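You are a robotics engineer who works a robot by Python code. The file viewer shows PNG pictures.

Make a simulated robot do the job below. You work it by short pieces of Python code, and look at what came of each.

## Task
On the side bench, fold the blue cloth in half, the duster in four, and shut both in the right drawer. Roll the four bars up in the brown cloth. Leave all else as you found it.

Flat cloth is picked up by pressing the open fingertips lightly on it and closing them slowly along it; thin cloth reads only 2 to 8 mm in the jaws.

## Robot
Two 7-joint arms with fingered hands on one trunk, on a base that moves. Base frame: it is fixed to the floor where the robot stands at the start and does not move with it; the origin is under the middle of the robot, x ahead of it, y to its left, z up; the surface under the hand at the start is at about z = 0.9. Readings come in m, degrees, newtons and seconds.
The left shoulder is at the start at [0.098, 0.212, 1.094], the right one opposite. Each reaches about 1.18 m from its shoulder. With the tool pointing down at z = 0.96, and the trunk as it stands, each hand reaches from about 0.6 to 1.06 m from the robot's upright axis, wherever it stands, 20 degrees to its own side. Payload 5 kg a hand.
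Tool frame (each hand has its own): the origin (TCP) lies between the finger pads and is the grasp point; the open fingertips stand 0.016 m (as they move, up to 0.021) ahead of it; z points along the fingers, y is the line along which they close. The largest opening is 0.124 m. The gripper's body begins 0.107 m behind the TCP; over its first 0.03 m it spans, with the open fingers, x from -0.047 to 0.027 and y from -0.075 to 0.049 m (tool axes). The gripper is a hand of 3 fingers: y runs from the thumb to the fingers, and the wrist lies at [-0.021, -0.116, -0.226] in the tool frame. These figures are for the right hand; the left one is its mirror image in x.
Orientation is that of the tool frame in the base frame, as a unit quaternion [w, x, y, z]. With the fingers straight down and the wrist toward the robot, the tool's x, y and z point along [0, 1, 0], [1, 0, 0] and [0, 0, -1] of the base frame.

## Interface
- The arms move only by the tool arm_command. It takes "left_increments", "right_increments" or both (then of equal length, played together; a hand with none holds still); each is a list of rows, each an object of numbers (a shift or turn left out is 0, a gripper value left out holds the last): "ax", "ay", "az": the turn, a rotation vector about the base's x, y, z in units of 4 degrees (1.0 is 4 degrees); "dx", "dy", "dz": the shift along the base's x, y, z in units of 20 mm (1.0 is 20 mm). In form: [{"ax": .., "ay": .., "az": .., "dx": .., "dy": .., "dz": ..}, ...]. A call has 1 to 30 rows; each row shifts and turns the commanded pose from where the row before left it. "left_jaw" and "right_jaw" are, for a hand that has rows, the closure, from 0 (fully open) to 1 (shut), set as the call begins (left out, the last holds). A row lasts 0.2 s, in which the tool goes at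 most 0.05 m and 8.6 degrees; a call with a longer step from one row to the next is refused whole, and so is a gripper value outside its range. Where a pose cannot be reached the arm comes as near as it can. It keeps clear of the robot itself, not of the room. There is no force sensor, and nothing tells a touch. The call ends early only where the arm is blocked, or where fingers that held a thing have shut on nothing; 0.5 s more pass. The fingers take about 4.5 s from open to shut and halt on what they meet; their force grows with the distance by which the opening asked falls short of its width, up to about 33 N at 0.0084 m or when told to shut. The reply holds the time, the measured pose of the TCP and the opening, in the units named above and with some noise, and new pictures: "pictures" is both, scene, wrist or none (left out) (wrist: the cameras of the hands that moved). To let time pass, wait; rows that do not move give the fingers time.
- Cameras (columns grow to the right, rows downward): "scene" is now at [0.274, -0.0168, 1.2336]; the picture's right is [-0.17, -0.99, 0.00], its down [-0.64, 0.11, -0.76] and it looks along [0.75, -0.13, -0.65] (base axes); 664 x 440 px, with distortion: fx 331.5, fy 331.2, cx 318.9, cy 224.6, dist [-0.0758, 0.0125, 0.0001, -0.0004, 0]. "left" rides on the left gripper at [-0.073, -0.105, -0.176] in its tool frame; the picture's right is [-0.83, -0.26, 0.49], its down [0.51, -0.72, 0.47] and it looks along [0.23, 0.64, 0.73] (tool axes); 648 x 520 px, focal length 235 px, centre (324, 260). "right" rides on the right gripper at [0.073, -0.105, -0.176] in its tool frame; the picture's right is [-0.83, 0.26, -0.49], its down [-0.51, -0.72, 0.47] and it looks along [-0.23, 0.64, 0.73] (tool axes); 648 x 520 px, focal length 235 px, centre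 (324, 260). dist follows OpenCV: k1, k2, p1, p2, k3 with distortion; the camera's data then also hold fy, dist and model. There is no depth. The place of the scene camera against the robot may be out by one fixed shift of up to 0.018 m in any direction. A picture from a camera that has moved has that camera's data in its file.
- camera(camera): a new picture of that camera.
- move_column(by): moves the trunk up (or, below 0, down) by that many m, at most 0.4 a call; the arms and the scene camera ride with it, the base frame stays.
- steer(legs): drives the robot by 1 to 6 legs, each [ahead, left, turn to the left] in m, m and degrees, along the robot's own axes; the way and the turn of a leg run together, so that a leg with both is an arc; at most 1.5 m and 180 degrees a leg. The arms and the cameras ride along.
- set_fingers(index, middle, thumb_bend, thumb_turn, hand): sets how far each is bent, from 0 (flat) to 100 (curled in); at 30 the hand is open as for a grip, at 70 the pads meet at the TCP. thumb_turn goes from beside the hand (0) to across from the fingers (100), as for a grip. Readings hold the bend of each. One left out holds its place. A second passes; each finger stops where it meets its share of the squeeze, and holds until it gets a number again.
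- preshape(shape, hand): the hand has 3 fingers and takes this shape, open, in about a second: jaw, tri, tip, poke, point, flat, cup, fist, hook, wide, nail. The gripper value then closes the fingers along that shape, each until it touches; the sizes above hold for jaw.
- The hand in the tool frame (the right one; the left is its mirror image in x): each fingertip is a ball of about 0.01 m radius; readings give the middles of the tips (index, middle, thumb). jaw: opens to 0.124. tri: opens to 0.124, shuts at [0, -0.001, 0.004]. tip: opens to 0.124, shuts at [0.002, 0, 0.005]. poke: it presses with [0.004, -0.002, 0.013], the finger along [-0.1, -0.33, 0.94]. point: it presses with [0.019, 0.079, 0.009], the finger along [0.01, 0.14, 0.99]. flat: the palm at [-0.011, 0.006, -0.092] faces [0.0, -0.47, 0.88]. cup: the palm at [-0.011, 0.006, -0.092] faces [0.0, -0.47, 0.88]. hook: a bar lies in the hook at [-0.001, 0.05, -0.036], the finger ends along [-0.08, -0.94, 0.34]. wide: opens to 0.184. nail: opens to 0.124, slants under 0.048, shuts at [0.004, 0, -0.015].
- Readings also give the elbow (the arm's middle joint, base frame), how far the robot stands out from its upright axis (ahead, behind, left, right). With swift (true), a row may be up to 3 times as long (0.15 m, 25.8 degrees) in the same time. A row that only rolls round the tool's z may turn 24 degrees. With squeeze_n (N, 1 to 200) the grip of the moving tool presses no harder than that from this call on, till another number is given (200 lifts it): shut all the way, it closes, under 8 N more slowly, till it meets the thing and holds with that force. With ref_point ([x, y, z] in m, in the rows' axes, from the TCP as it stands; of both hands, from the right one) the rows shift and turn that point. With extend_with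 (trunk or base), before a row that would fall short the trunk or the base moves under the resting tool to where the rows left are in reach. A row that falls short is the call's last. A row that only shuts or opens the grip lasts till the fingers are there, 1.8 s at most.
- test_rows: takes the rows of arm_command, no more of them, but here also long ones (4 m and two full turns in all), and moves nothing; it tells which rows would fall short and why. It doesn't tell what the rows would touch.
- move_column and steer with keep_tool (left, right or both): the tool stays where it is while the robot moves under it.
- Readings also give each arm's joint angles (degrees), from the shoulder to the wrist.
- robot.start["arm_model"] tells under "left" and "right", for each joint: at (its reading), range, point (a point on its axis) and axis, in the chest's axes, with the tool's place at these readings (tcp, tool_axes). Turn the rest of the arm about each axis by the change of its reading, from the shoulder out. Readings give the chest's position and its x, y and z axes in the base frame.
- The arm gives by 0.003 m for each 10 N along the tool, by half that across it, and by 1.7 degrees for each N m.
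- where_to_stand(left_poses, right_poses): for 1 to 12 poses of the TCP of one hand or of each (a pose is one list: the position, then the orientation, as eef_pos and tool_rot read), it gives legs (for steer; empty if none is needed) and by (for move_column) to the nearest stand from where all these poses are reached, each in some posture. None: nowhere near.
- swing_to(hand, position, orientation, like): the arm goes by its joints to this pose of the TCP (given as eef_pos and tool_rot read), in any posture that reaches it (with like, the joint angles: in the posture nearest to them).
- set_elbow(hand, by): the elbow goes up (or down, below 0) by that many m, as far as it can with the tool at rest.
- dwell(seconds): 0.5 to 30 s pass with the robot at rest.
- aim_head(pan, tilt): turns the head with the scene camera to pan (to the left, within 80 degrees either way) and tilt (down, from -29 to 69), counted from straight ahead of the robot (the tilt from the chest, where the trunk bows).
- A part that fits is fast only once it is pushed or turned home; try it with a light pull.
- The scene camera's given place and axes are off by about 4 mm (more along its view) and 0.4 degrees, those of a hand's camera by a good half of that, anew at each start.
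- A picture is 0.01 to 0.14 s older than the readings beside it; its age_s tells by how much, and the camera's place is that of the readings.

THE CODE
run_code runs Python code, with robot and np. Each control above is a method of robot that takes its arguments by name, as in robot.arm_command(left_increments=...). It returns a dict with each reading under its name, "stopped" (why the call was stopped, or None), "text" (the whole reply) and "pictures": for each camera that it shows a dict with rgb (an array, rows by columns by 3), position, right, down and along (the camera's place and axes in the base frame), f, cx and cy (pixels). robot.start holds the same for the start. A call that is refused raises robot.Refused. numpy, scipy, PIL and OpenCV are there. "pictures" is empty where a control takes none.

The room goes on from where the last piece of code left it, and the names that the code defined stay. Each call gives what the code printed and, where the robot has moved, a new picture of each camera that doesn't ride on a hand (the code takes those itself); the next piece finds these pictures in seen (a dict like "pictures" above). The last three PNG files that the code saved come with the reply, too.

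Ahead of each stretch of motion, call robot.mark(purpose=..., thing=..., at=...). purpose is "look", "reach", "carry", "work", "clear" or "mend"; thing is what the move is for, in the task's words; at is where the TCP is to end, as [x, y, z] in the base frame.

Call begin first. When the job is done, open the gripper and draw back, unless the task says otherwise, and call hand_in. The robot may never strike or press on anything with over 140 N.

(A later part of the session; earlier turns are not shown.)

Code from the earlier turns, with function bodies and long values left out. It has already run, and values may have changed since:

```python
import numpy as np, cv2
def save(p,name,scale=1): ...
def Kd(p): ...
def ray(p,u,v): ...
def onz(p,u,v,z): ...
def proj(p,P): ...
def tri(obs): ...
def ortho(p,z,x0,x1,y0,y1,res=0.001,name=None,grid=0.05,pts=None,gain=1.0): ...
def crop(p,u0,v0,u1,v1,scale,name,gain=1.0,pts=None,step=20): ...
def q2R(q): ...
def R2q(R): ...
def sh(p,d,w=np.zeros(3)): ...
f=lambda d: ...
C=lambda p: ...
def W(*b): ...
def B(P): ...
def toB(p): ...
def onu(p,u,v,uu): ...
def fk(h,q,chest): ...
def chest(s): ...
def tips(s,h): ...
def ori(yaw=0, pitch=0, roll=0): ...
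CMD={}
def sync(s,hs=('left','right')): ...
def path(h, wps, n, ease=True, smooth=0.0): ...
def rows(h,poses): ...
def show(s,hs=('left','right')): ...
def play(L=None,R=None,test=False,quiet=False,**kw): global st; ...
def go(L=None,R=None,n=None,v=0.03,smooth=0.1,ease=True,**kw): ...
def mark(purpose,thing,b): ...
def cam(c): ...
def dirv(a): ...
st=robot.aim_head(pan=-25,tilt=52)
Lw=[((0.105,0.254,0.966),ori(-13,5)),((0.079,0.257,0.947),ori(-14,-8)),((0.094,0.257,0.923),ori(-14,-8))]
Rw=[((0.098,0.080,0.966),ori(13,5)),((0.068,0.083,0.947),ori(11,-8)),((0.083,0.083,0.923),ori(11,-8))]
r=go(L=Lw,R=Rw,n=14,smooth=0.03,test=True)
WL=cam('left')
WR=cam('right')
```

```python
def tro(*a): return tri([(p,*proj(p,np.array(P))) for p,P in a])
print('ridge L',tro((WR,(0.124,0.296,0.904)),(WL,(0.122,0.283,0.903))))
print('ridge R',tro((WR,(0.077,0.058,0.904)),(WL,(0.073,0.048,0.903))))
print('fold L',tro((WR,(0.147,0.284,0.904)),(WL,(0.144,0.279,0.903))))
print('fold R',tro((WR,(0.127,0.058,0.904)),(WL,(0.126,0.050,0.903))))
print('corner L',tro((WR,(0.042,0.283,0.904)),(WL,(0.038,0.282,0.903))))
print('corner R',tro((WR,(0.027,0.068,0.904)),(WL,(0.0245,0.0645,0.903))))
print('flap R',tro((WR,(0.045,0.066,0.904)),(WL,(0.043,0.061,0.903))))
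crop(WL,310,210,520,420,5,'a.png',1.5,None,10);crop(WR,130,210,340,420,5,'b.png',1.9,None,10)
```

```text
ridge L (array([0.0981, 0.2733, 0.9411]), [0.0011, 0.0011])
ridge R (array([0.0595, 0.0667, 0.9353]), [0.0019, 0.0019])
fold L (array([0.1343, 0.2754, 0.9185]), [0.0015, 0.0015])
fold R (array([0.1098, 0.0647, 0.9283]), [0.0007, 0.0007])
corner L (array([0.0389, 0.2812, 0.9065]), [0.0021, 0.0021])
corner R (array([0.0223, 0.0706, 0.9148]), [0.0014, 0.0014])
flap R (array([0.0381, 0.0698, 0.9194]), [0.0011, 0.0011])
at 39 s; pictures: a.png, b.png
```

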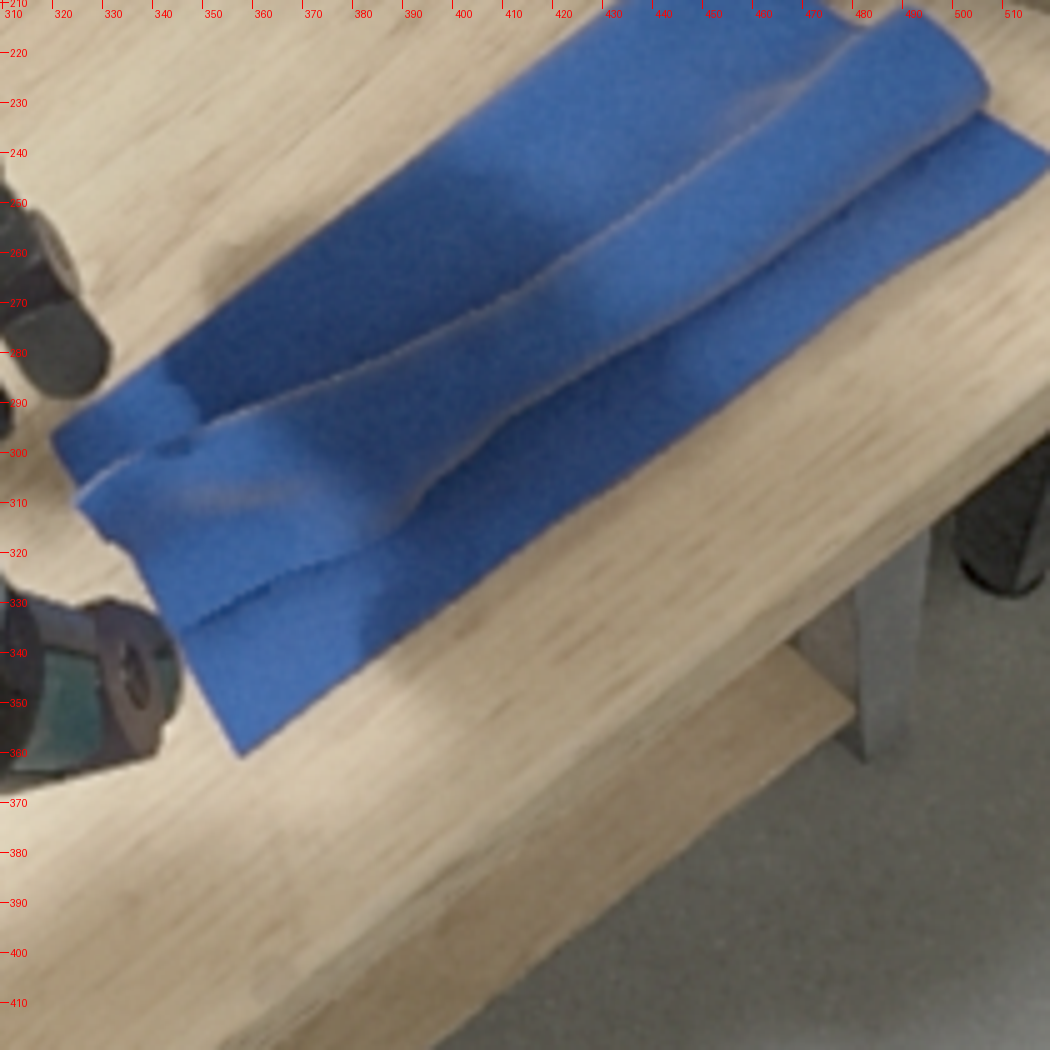

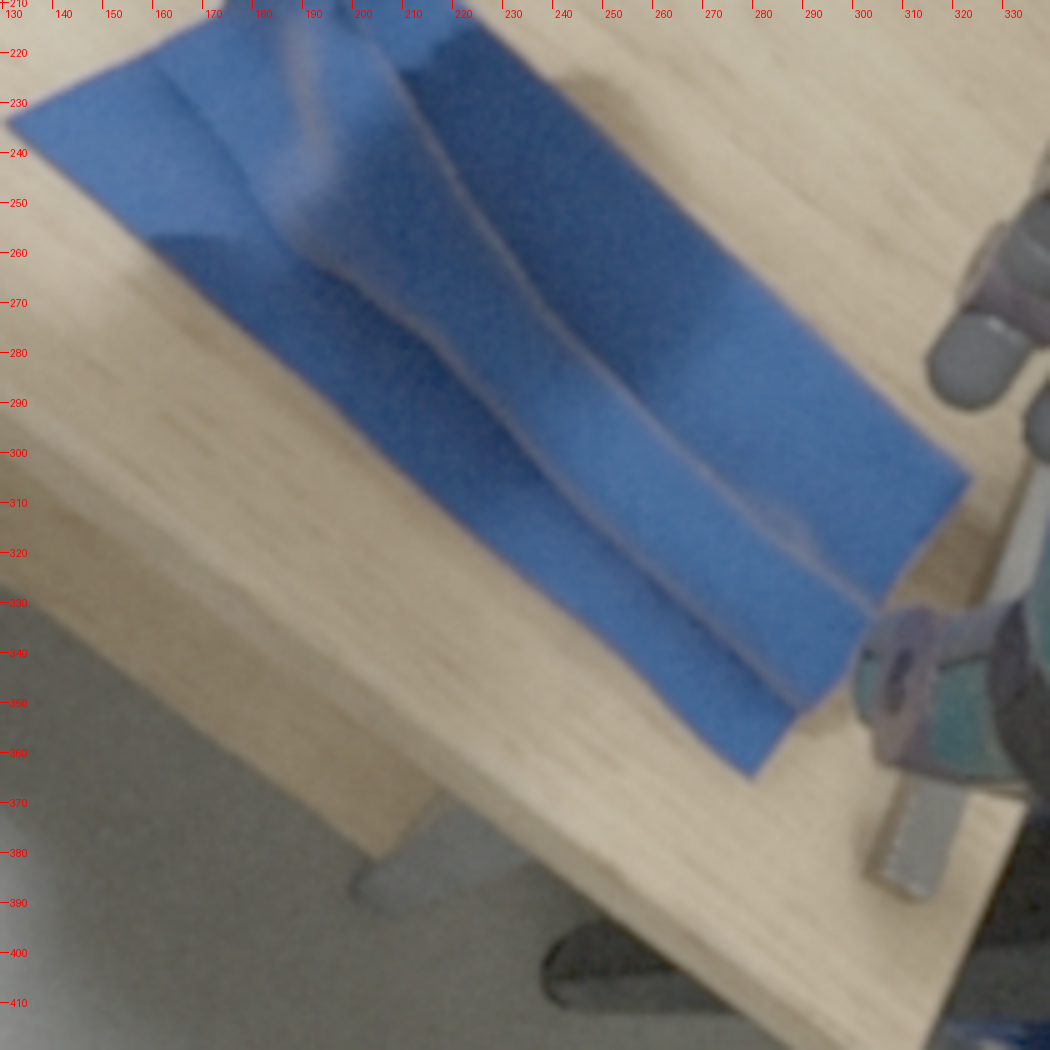

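```python
S=cam('scene')
crop(WL,430,160,540,260,9,'a.png',1.7,None,10);crop(S,285,180,410,255,9,'b.png',1.7,None,10);crop(WR,120,170,230,270,9,'c.png',2,None,10)
```

```text
at 39 s; pictures: a.png, b.png, c.png
```

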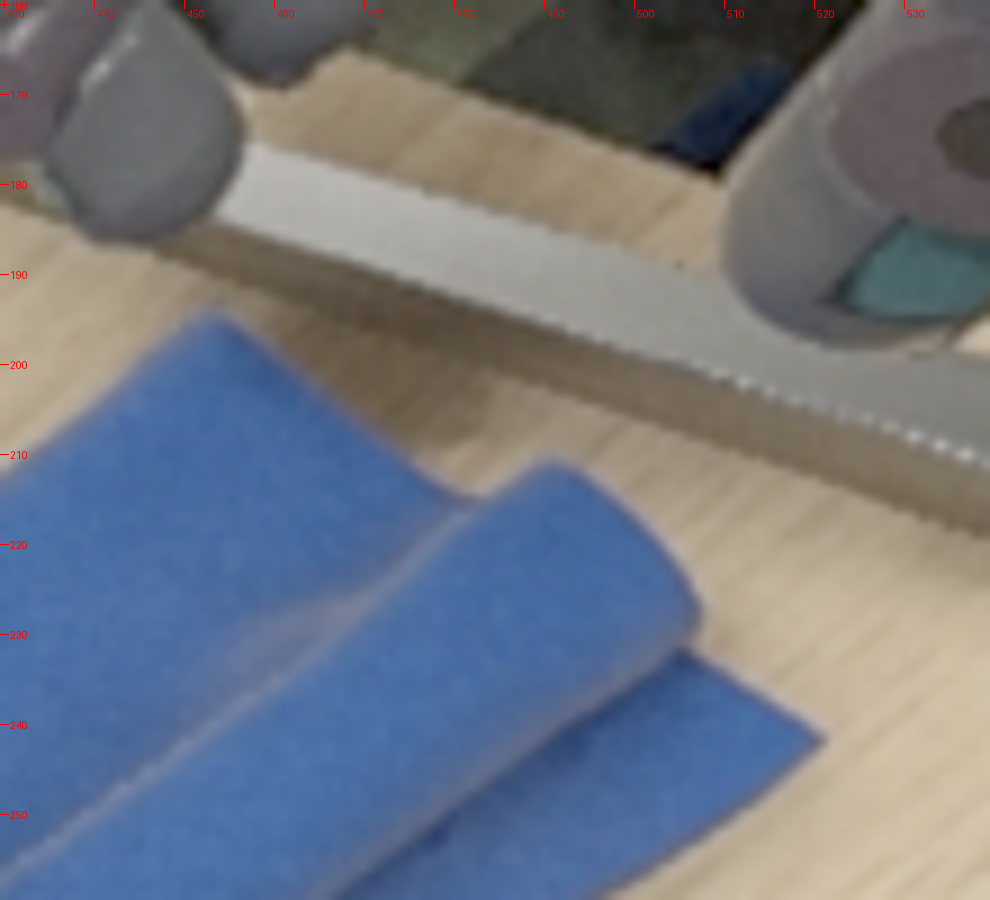

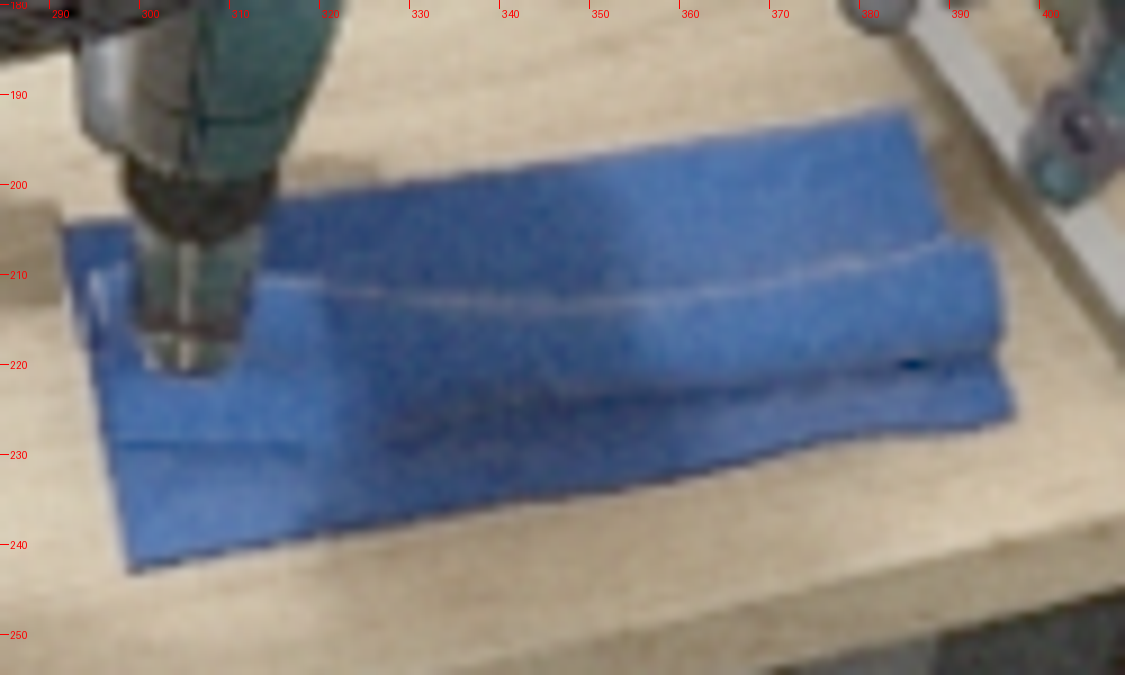

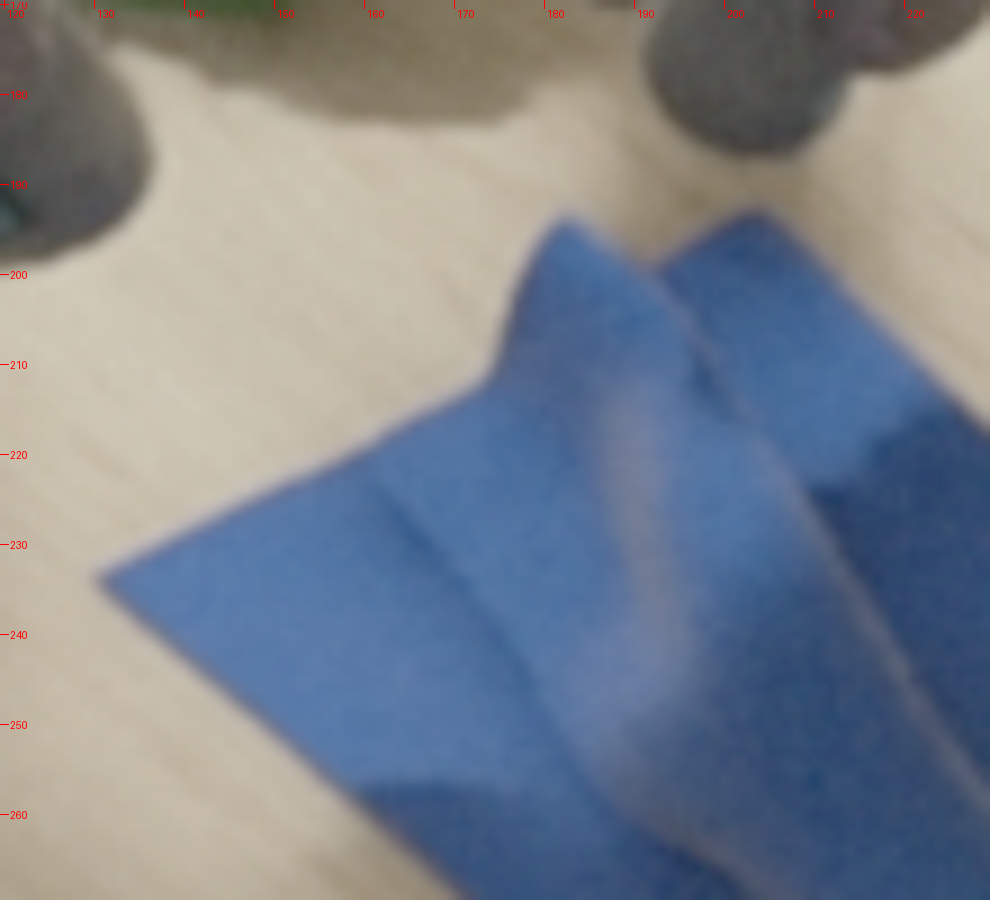

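```python
mark('mend','blue cloth',(0.097,0.258,0.92))
go(L=[((0.092,0.258,0.96),None),((0.097,0.258,0.920),ori(-10,0))],R=[((0.061,0.087,0.96),None),((0.061,0.087,0.921),ori(11,0))],n=7,quiet=True)
go(L=[(None,None)],R=[(None,None)],n=1,left_jaw=1,right_jaw=1)
for h in('left','right'): print(st[h+'_fingertips'],st[h+'_bend'])
WL=cam('left');WR=cam('right');crop(WL,250,130,600,450,3,'a.png',1.5);crop(WR,50,130,400,450,3,'b.png',1.9)
```

```text
left B [0.0962 0.2568 0.9211] err [-0.7948 -1.2079  1.1   ] deg 0.3 w 0.0 q [81.8, 14.9, -89.4, 108.0, 30.9, -81.4, 75.4] elb [-0.1     0.7314  1.1478]
right B [0.0602 0.0879 0.9223] err [-0.7968  0.9458  1.3   ] deg 0.3 w 0.0 q [9.9, 70.0, -12.3, 130.9, 37.2, -62.5, 47.1] elb [-0.3477 -0.2826  1.166 ]
[[-0.0087, 0.0081, 0.0067], [0.017, 0.004, 0.0036], [-0.0006, -0.0116, 0.0058]] [68.0, 71.0, 70.0, 100.0]
[[0.009, 0.0059, 0.0061], [-0.0173, 0.003, 0.0042], [0.0003, -0.0138, 0.0051]] [67.0, 71.0, 70.0, 100.0]
at 43 s; pictures: scene, a.png, b.png
```

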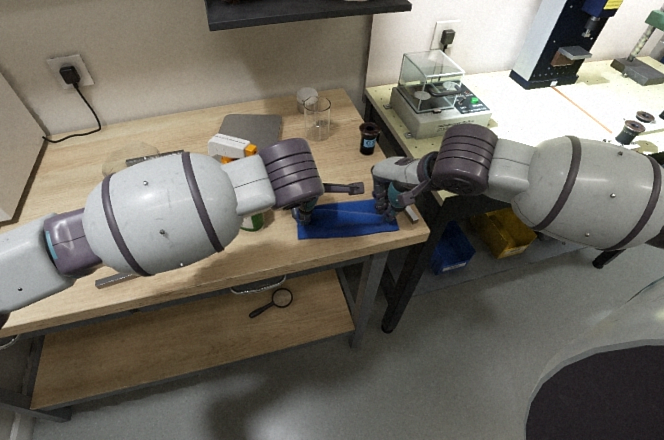

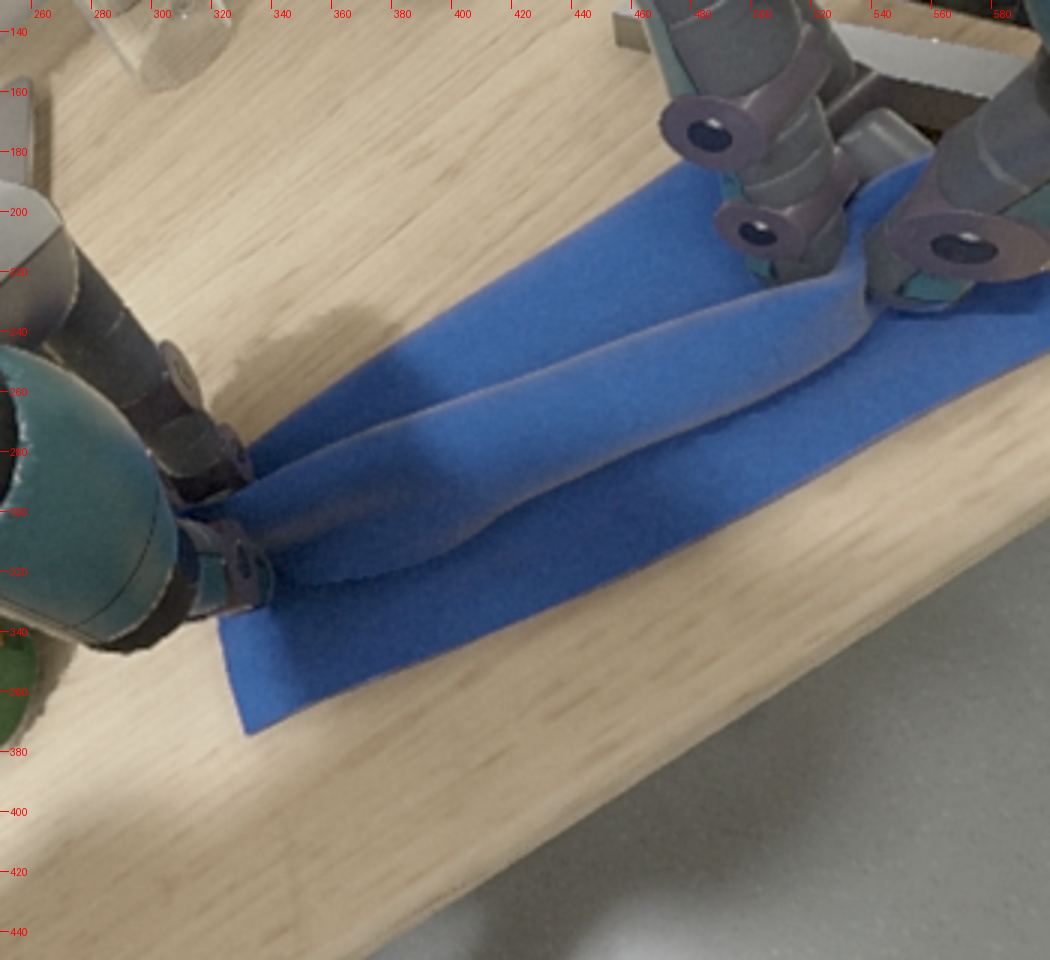

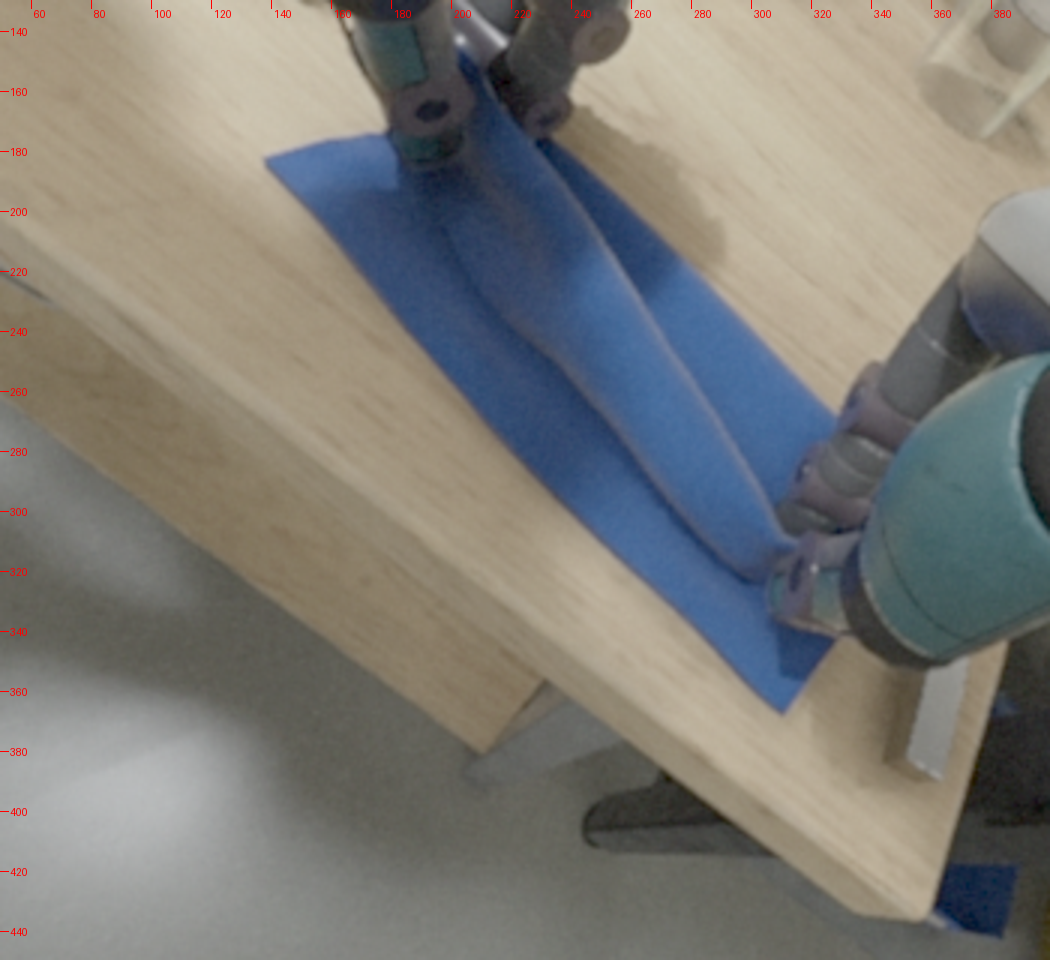

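```python
mark('mend','blue cloth',(0.075,0.258,0.962))
go(L=[((0.092,0.258,0.945),None),((0.075,0.258,0.962),ori(-12,-5))],R=[((0.060,0.087,0.945),None),((0.055,0.086,0.962),ori(11,-5))],n=6)
WL=cam('left');WR=cam('right');crop(WL,250,130,600,450,3,'a.png',1.5);crop(WR,50,130,400,450,3,'b.png',1.9)
S=cam('scene');crop(S,285,170,415,255,9,'c.png',1.7,None,10)
```

```text
left B [0.0742 0.2572 0.9626] err [-0.776  -0.7599  0.6   ] deg 0.1 w 0.0 q [84.5, 14.9, -86.5, 110.5, 39.6, -85.4, 72.4] elb [-0.0902  0.7333  1.17  ]
right B [0.0534 0.0865 0.9625] err [-1.5506  0.5016  0.5   ] deg 0.3 w 0.0 q [15.9, 72.3, -12.3, 131.9, 47.0, -69.5, 45.3] elb [-0.3291 -0.286   1.1861]
at 45 s; pictures: scene, a.png, b.png, c.png
```

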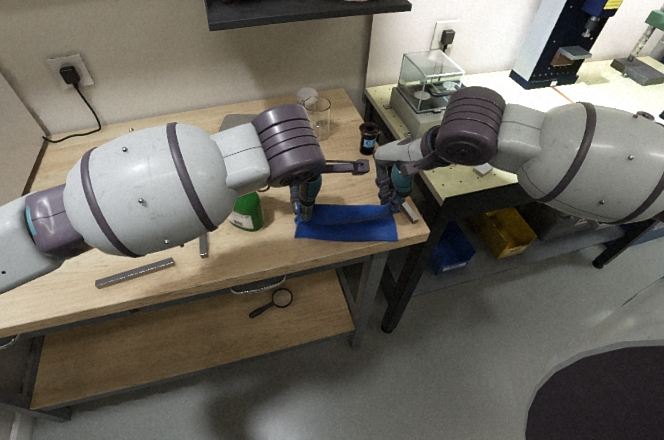

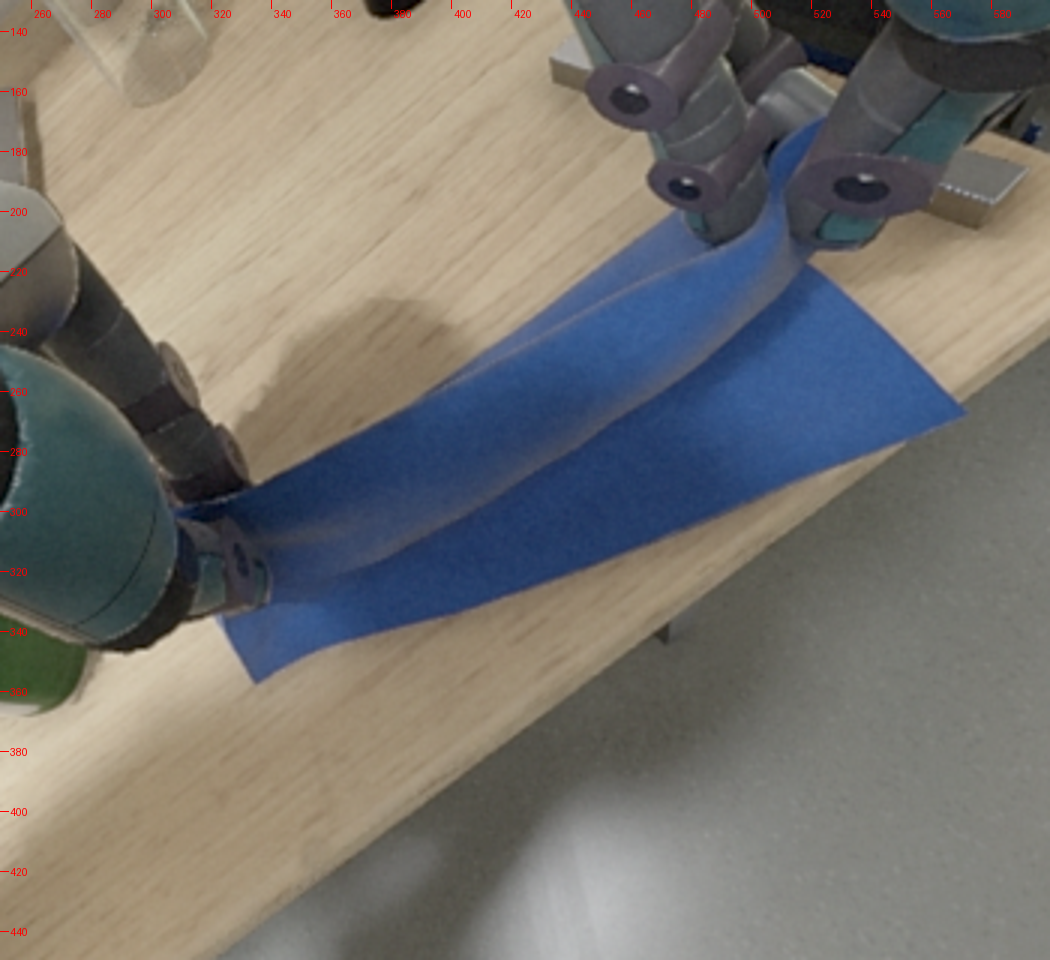

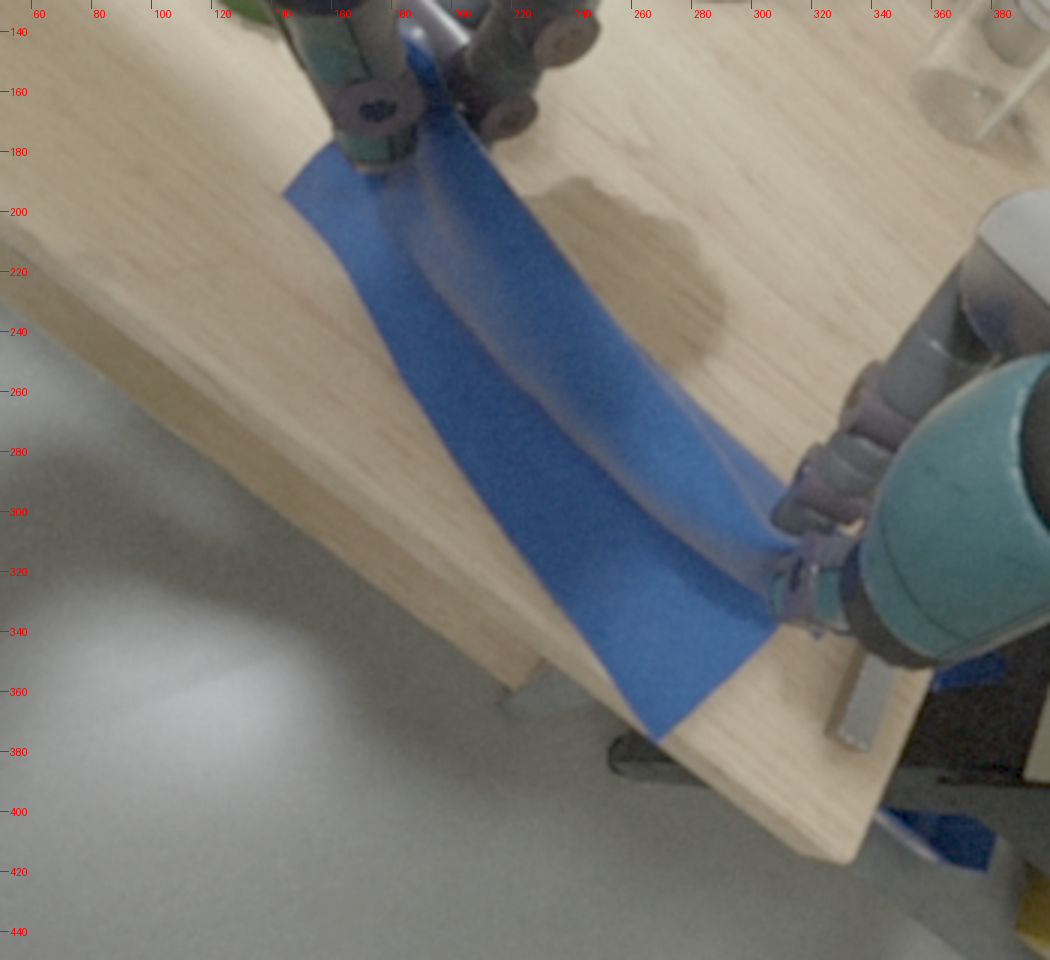

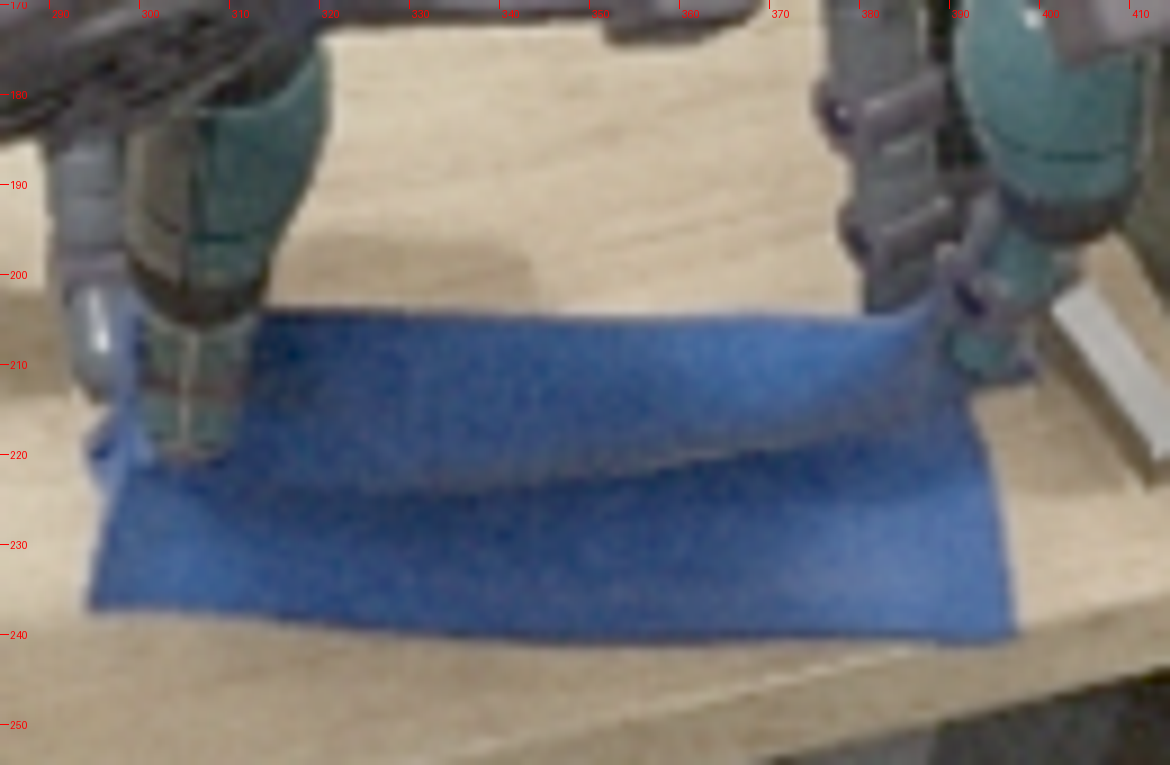

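```python
ortho(WR,0.902,-0.04,0.18,0.0,0.34,0.0003,'a.png',gain=1.7,grid=0.02)
print('BL',tri([(WL,335.3,357.3),(WR,143.7,194),(S,294.5,237.5)]),tri([(WL,335.3,357.3),(S,294.5,237.5)]))
print('BR',onz(WR,268.5,376,0.902),onz(WL,571.5,266,0.9),onz(S,397.5,240,0.902))
```

```text
BL (array([0.0513, 0.2888, 0.9103]), [0.0015, 0.0024, 0.001]) (array([0.0506, 0.2887, 0.909 ]), [0.0004, 0.0004])
BR [-0.0072  0.0844  0.902 ] [-0.0095  0.0774  0.9   ] [-0.0067  0.0831  0.902 ]
at 45 s; pictures: a.png
```

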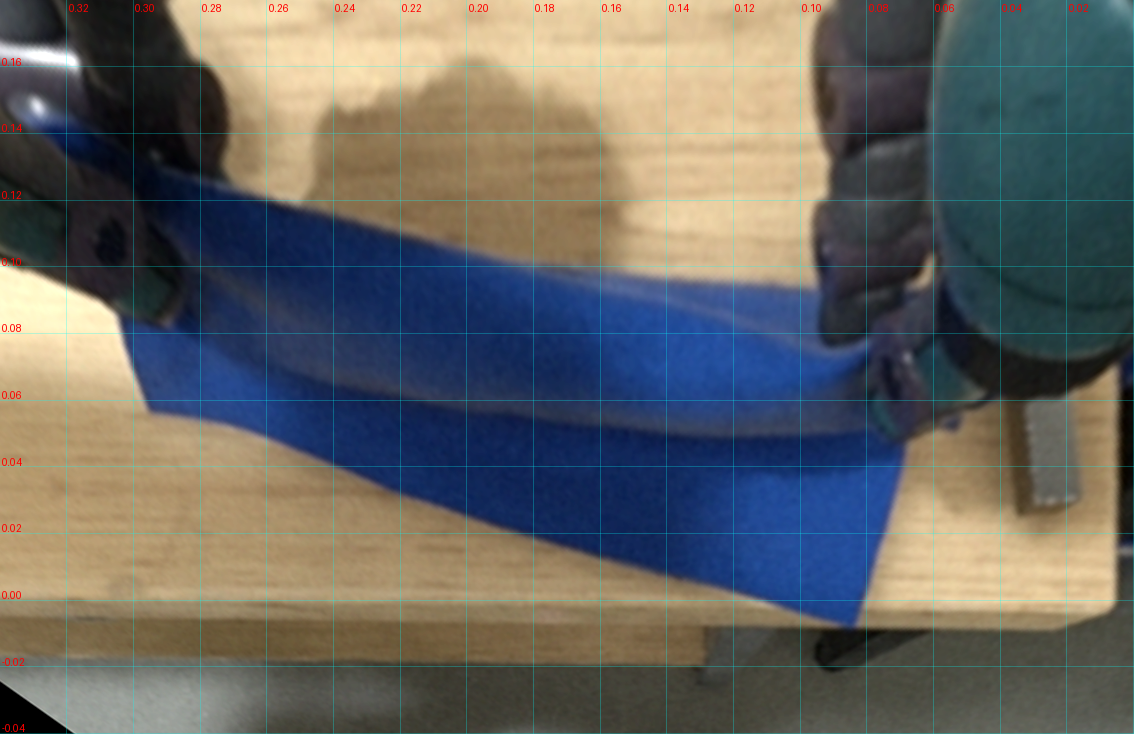

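```python
mark('mend','blue cloth',(0.105,0.259,0.916))
Lw=[((0.075,0.260,0.957),ori(-16,-8)),((0.085,0.26,0.943),ori(-18,-8)),((0.102,0.259,0.926),ori(-19,-3)),((0.105,0.259,0.9158),ori(-19,2))]
Rw=[((0.033,0.092,0.957),ori(8,-8)),((0.038,0.092,0.943),ori(5,-8)),((0.055,0.091,0.926),ori(4,-3)),((0.058,0.091,0.9175),ori(4,2))]
def sync_path(h,wps,ns):
    # waypoint by waypoint, ns rows each
    old=CMD[h];out=[]
    for w,n in zip(wps,ns):
        seg=path(h,[w],n,False);out+=seg;CMD[h]=seg[-1]
    CMD[h]=old;return out
play(sync_path('left',Lw,[3,2,3,2]),sync_path('right',Rw,[3,2,3,2]))
WL=cam('left');WR=cam('right');crop(WL,250,130,600,450,3,'a.png',1.5);crop(WR,50,130,400,450,3,'b.png',1.9)
S=cam('scene');crop(S,285,170,415,255,9,'c.png',1.7,None,10)
```

```text
left B [0.1035 0.258  0.9213] err [-1.498  -0.9764  5.5   ] deg 0.4 w 0.0 q [81.7, 17.1, -89.3, 108.1, 30.9, -73.9, 67.1] elb [-0.106   0.7488  1.149 ]
right B [0.0563 0.0916 0.9194] err [-1.6511  0.5546  1.9   ] deg 0.4 w 0.0 q [9.8, 67.5, -13.5, 132.9, 29.2, -67.4, 55.2] elb [-0.352  -0.2753  1.1459]
at 48 s; pictures: scene, a.png, b.png, c.png
```

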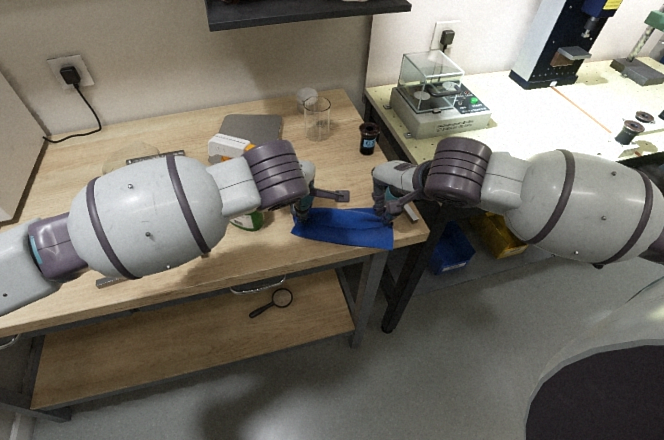

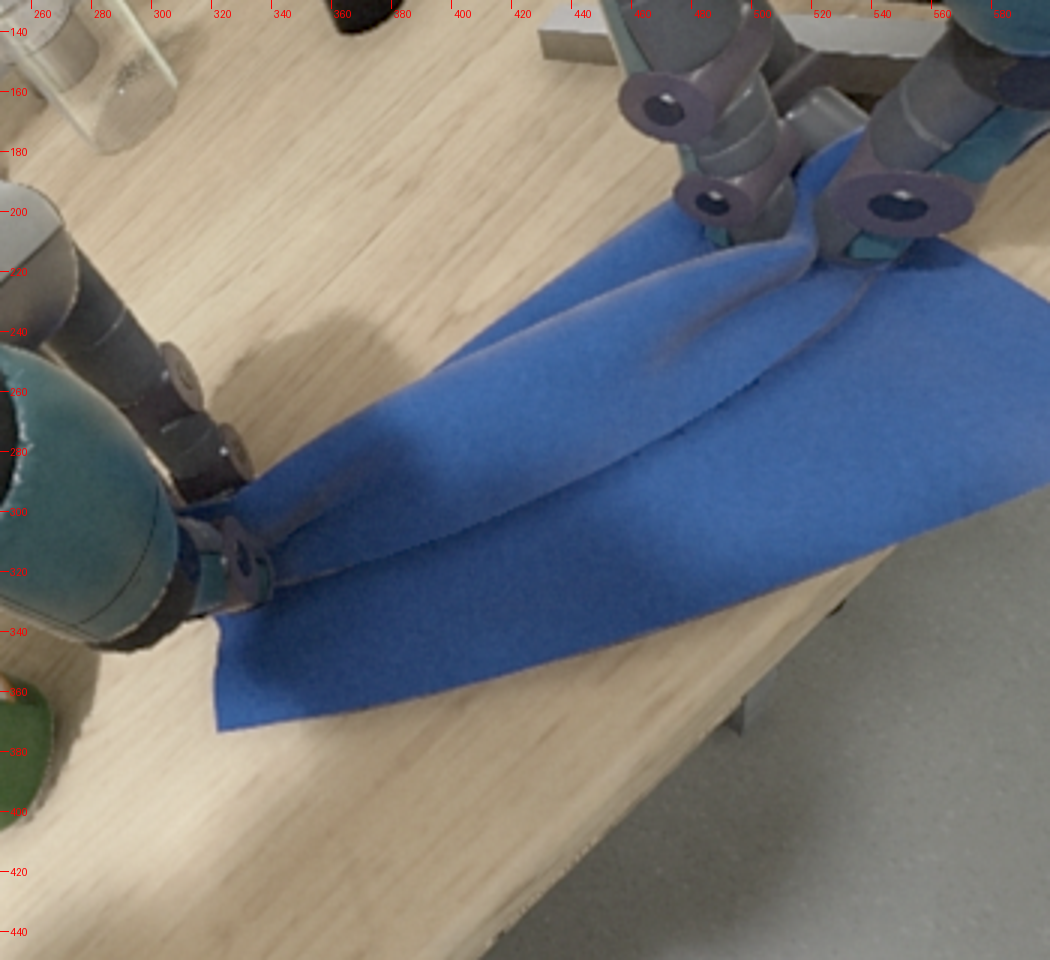

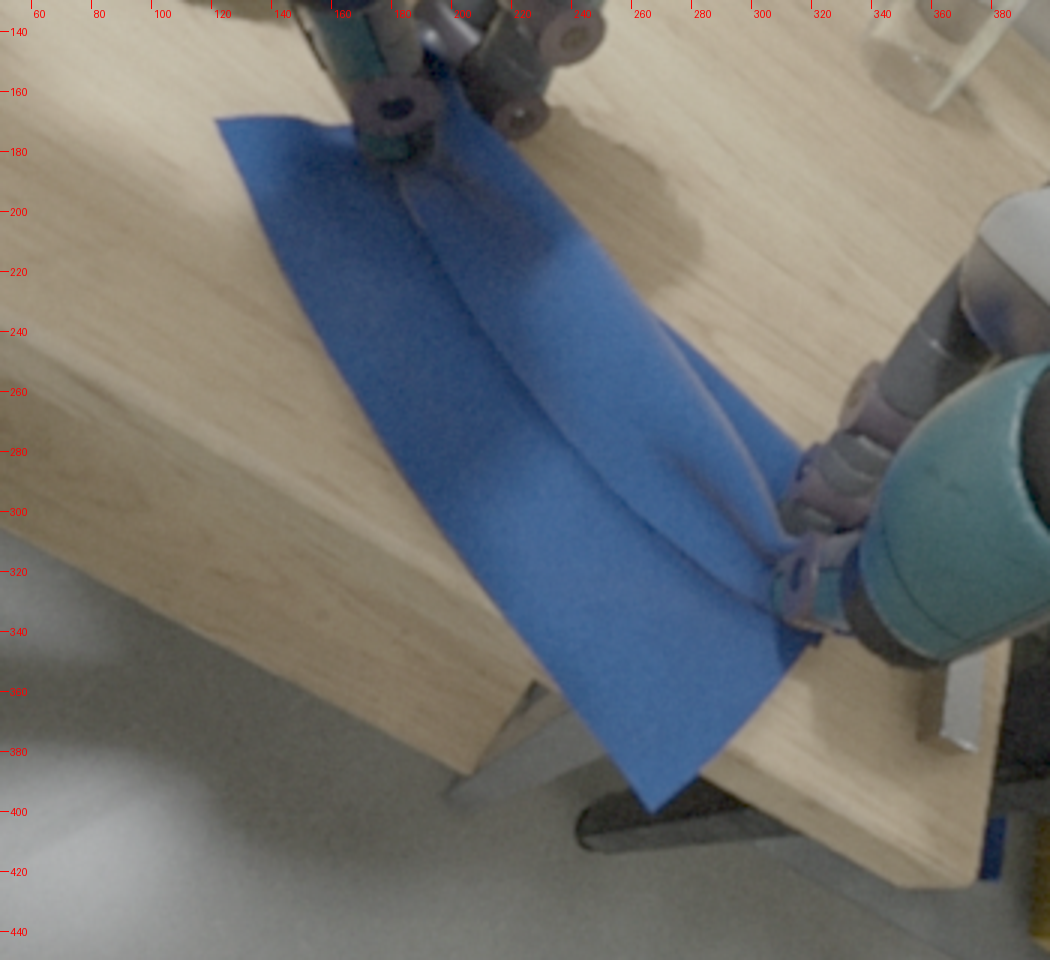

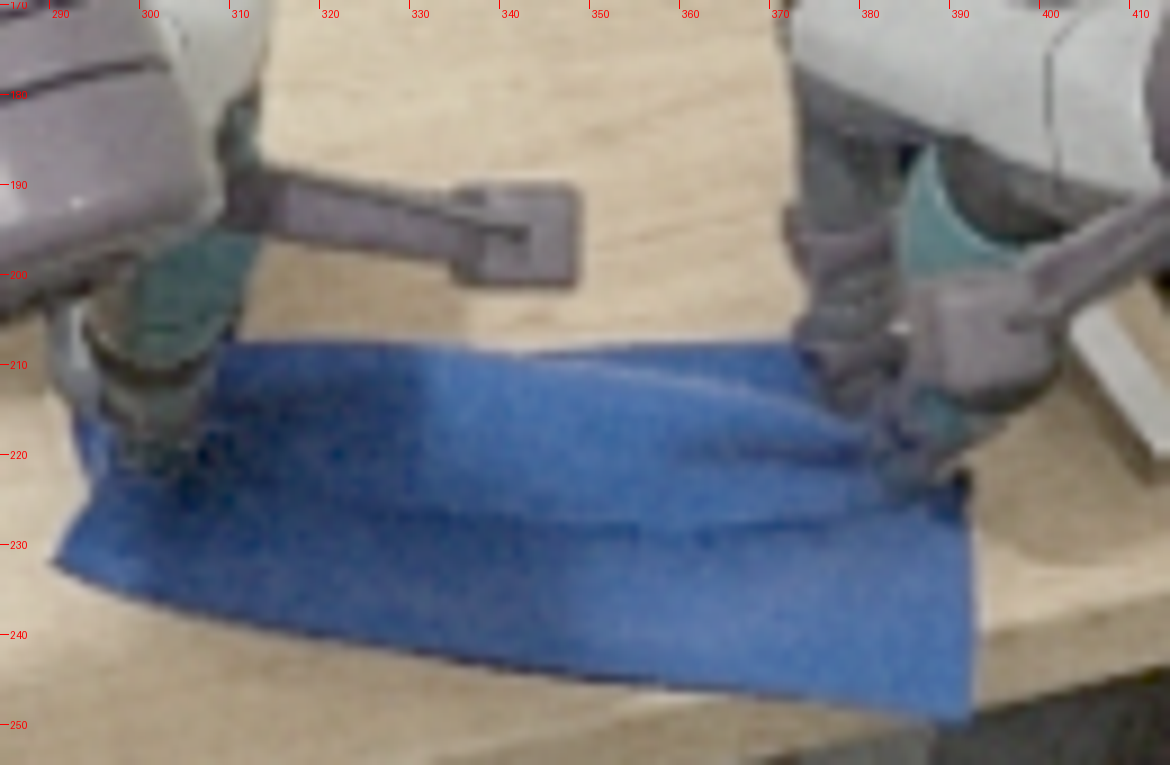

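```python
mark('mend','blue cloth',(0.104,0.259,0.932))
go(L=[((0.104,0.259,0.923),None)],n=2,quiet=True)
go(L=[(None,None)],n=1,left_jaw=0.84,quiet=True)
go(L=[((0.104,0.259,0.933),None)],n=2)
WR=cam('right');crop(WR,100,110,260,240,6,'a.png',2,None,10)
S=cam('scene');crop(S,275,170,415,255,8,'c.png',1.7,None,10)
WL=cam('left');crop(WL,270,250,400,380,7,'b.png',1.8,None,10)
```

```text
left B [0.1029 0.2586 0.9339] err [-1.1076 -0.3694  0.9   ] deg 0.4 w 0.019 q [82.9, 17.2, -89.0, 109.1, 32.0, -74.9, 67.4] elb [-0.1023  0.7502  1.157 ]
at 51 s; pictures: scene, a.png, c.png, b.png
```

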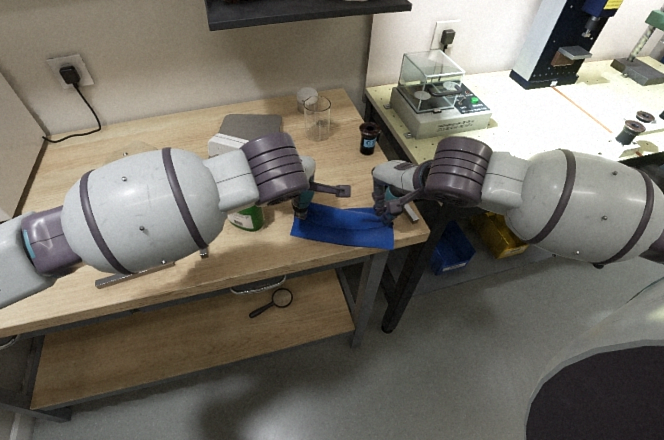

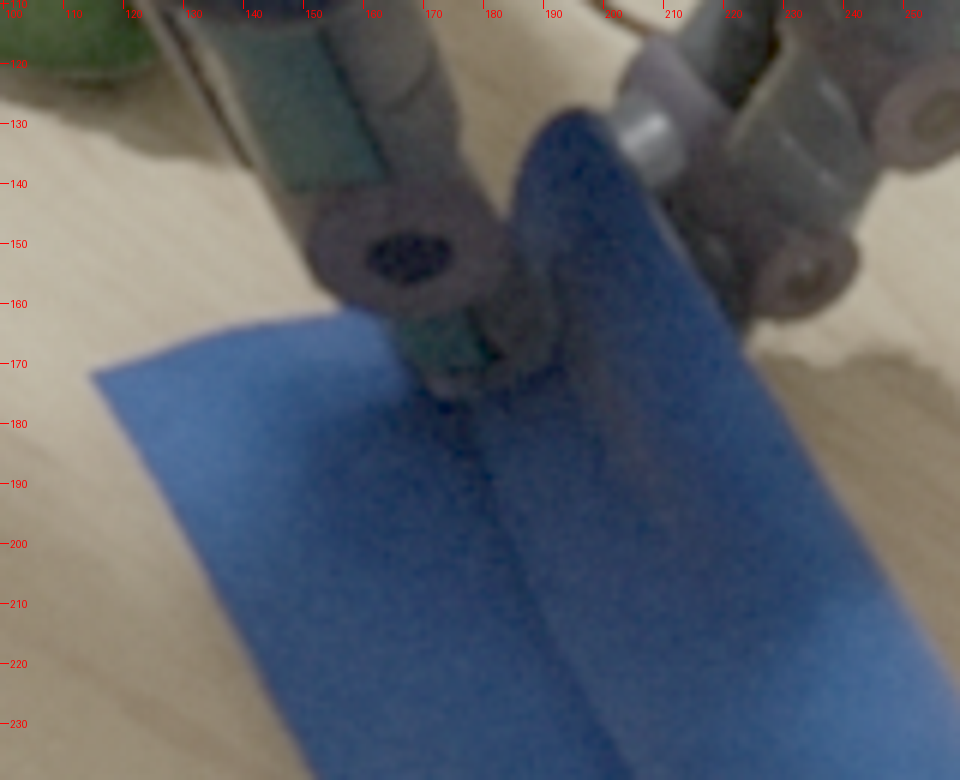

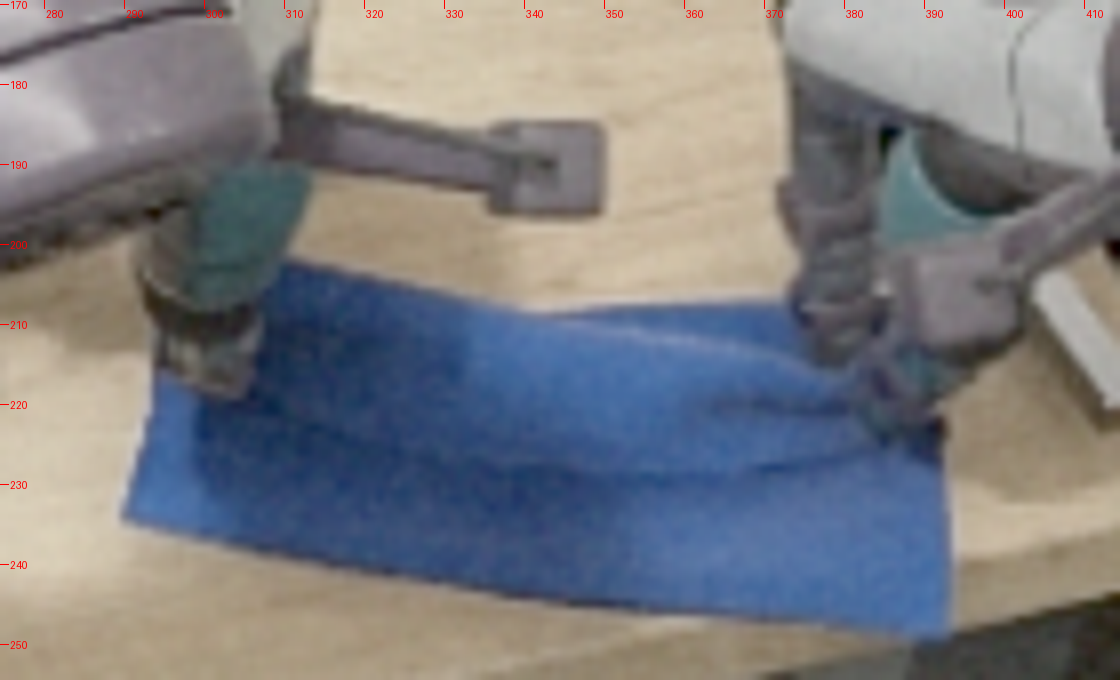

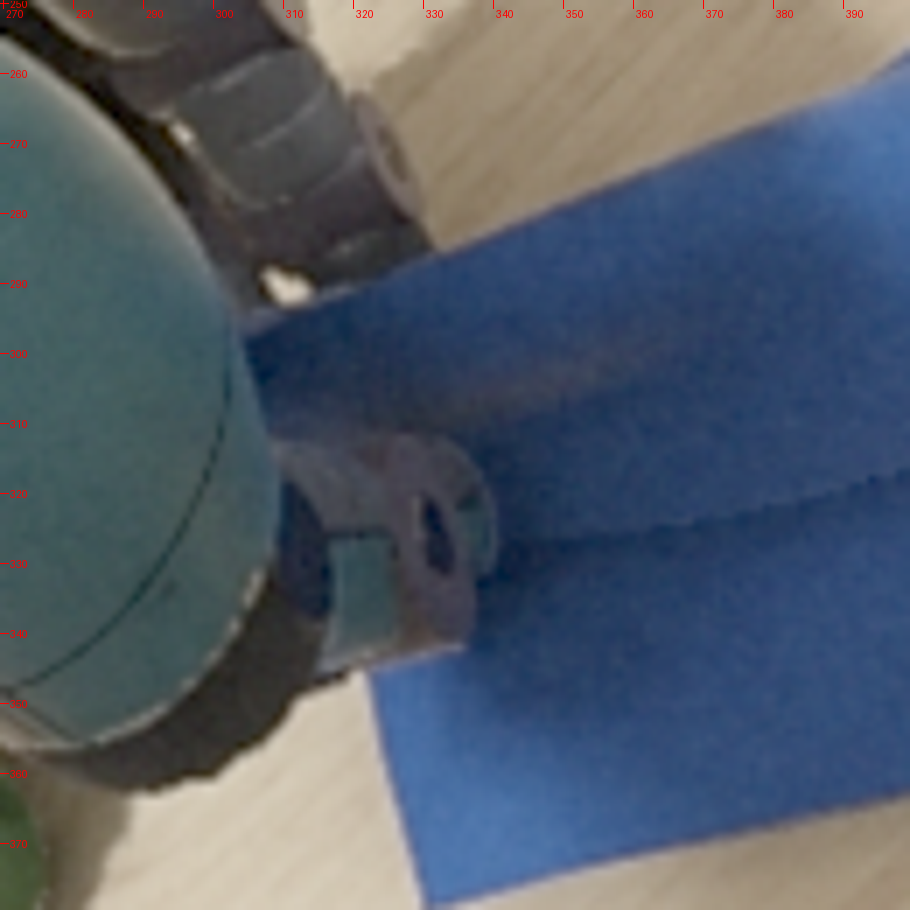

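```python
go(L=[(None,None)],n=1,left_jaw=0.62,quiet=True)
go(L=[((0.100,0.259,0.955),None)],n=3)
WR=cam('right');crop(WR,100,110,260,240,6,'a.png',2,None,10)
S=cam('scene');crop(S,275,170,415,255,8,'c.png',1.7,None,10)
WL=cam('left');crop(WL,270,230,440,400,5.5,'b.png',1.8,None,10)
```

```text
left B [0.0995 0.2585 0.9557] err [-0.5267 -0.5408  0.7   ] deg 0.4 w 0.0468 q [83.9, 17.3, -87.7, 110.6, 33.5, -76.8, 67.1] elb [-0.0993  0.7508  1.165 ]
at 53 s; pictures: scene, a.png, c.png, b.png
```

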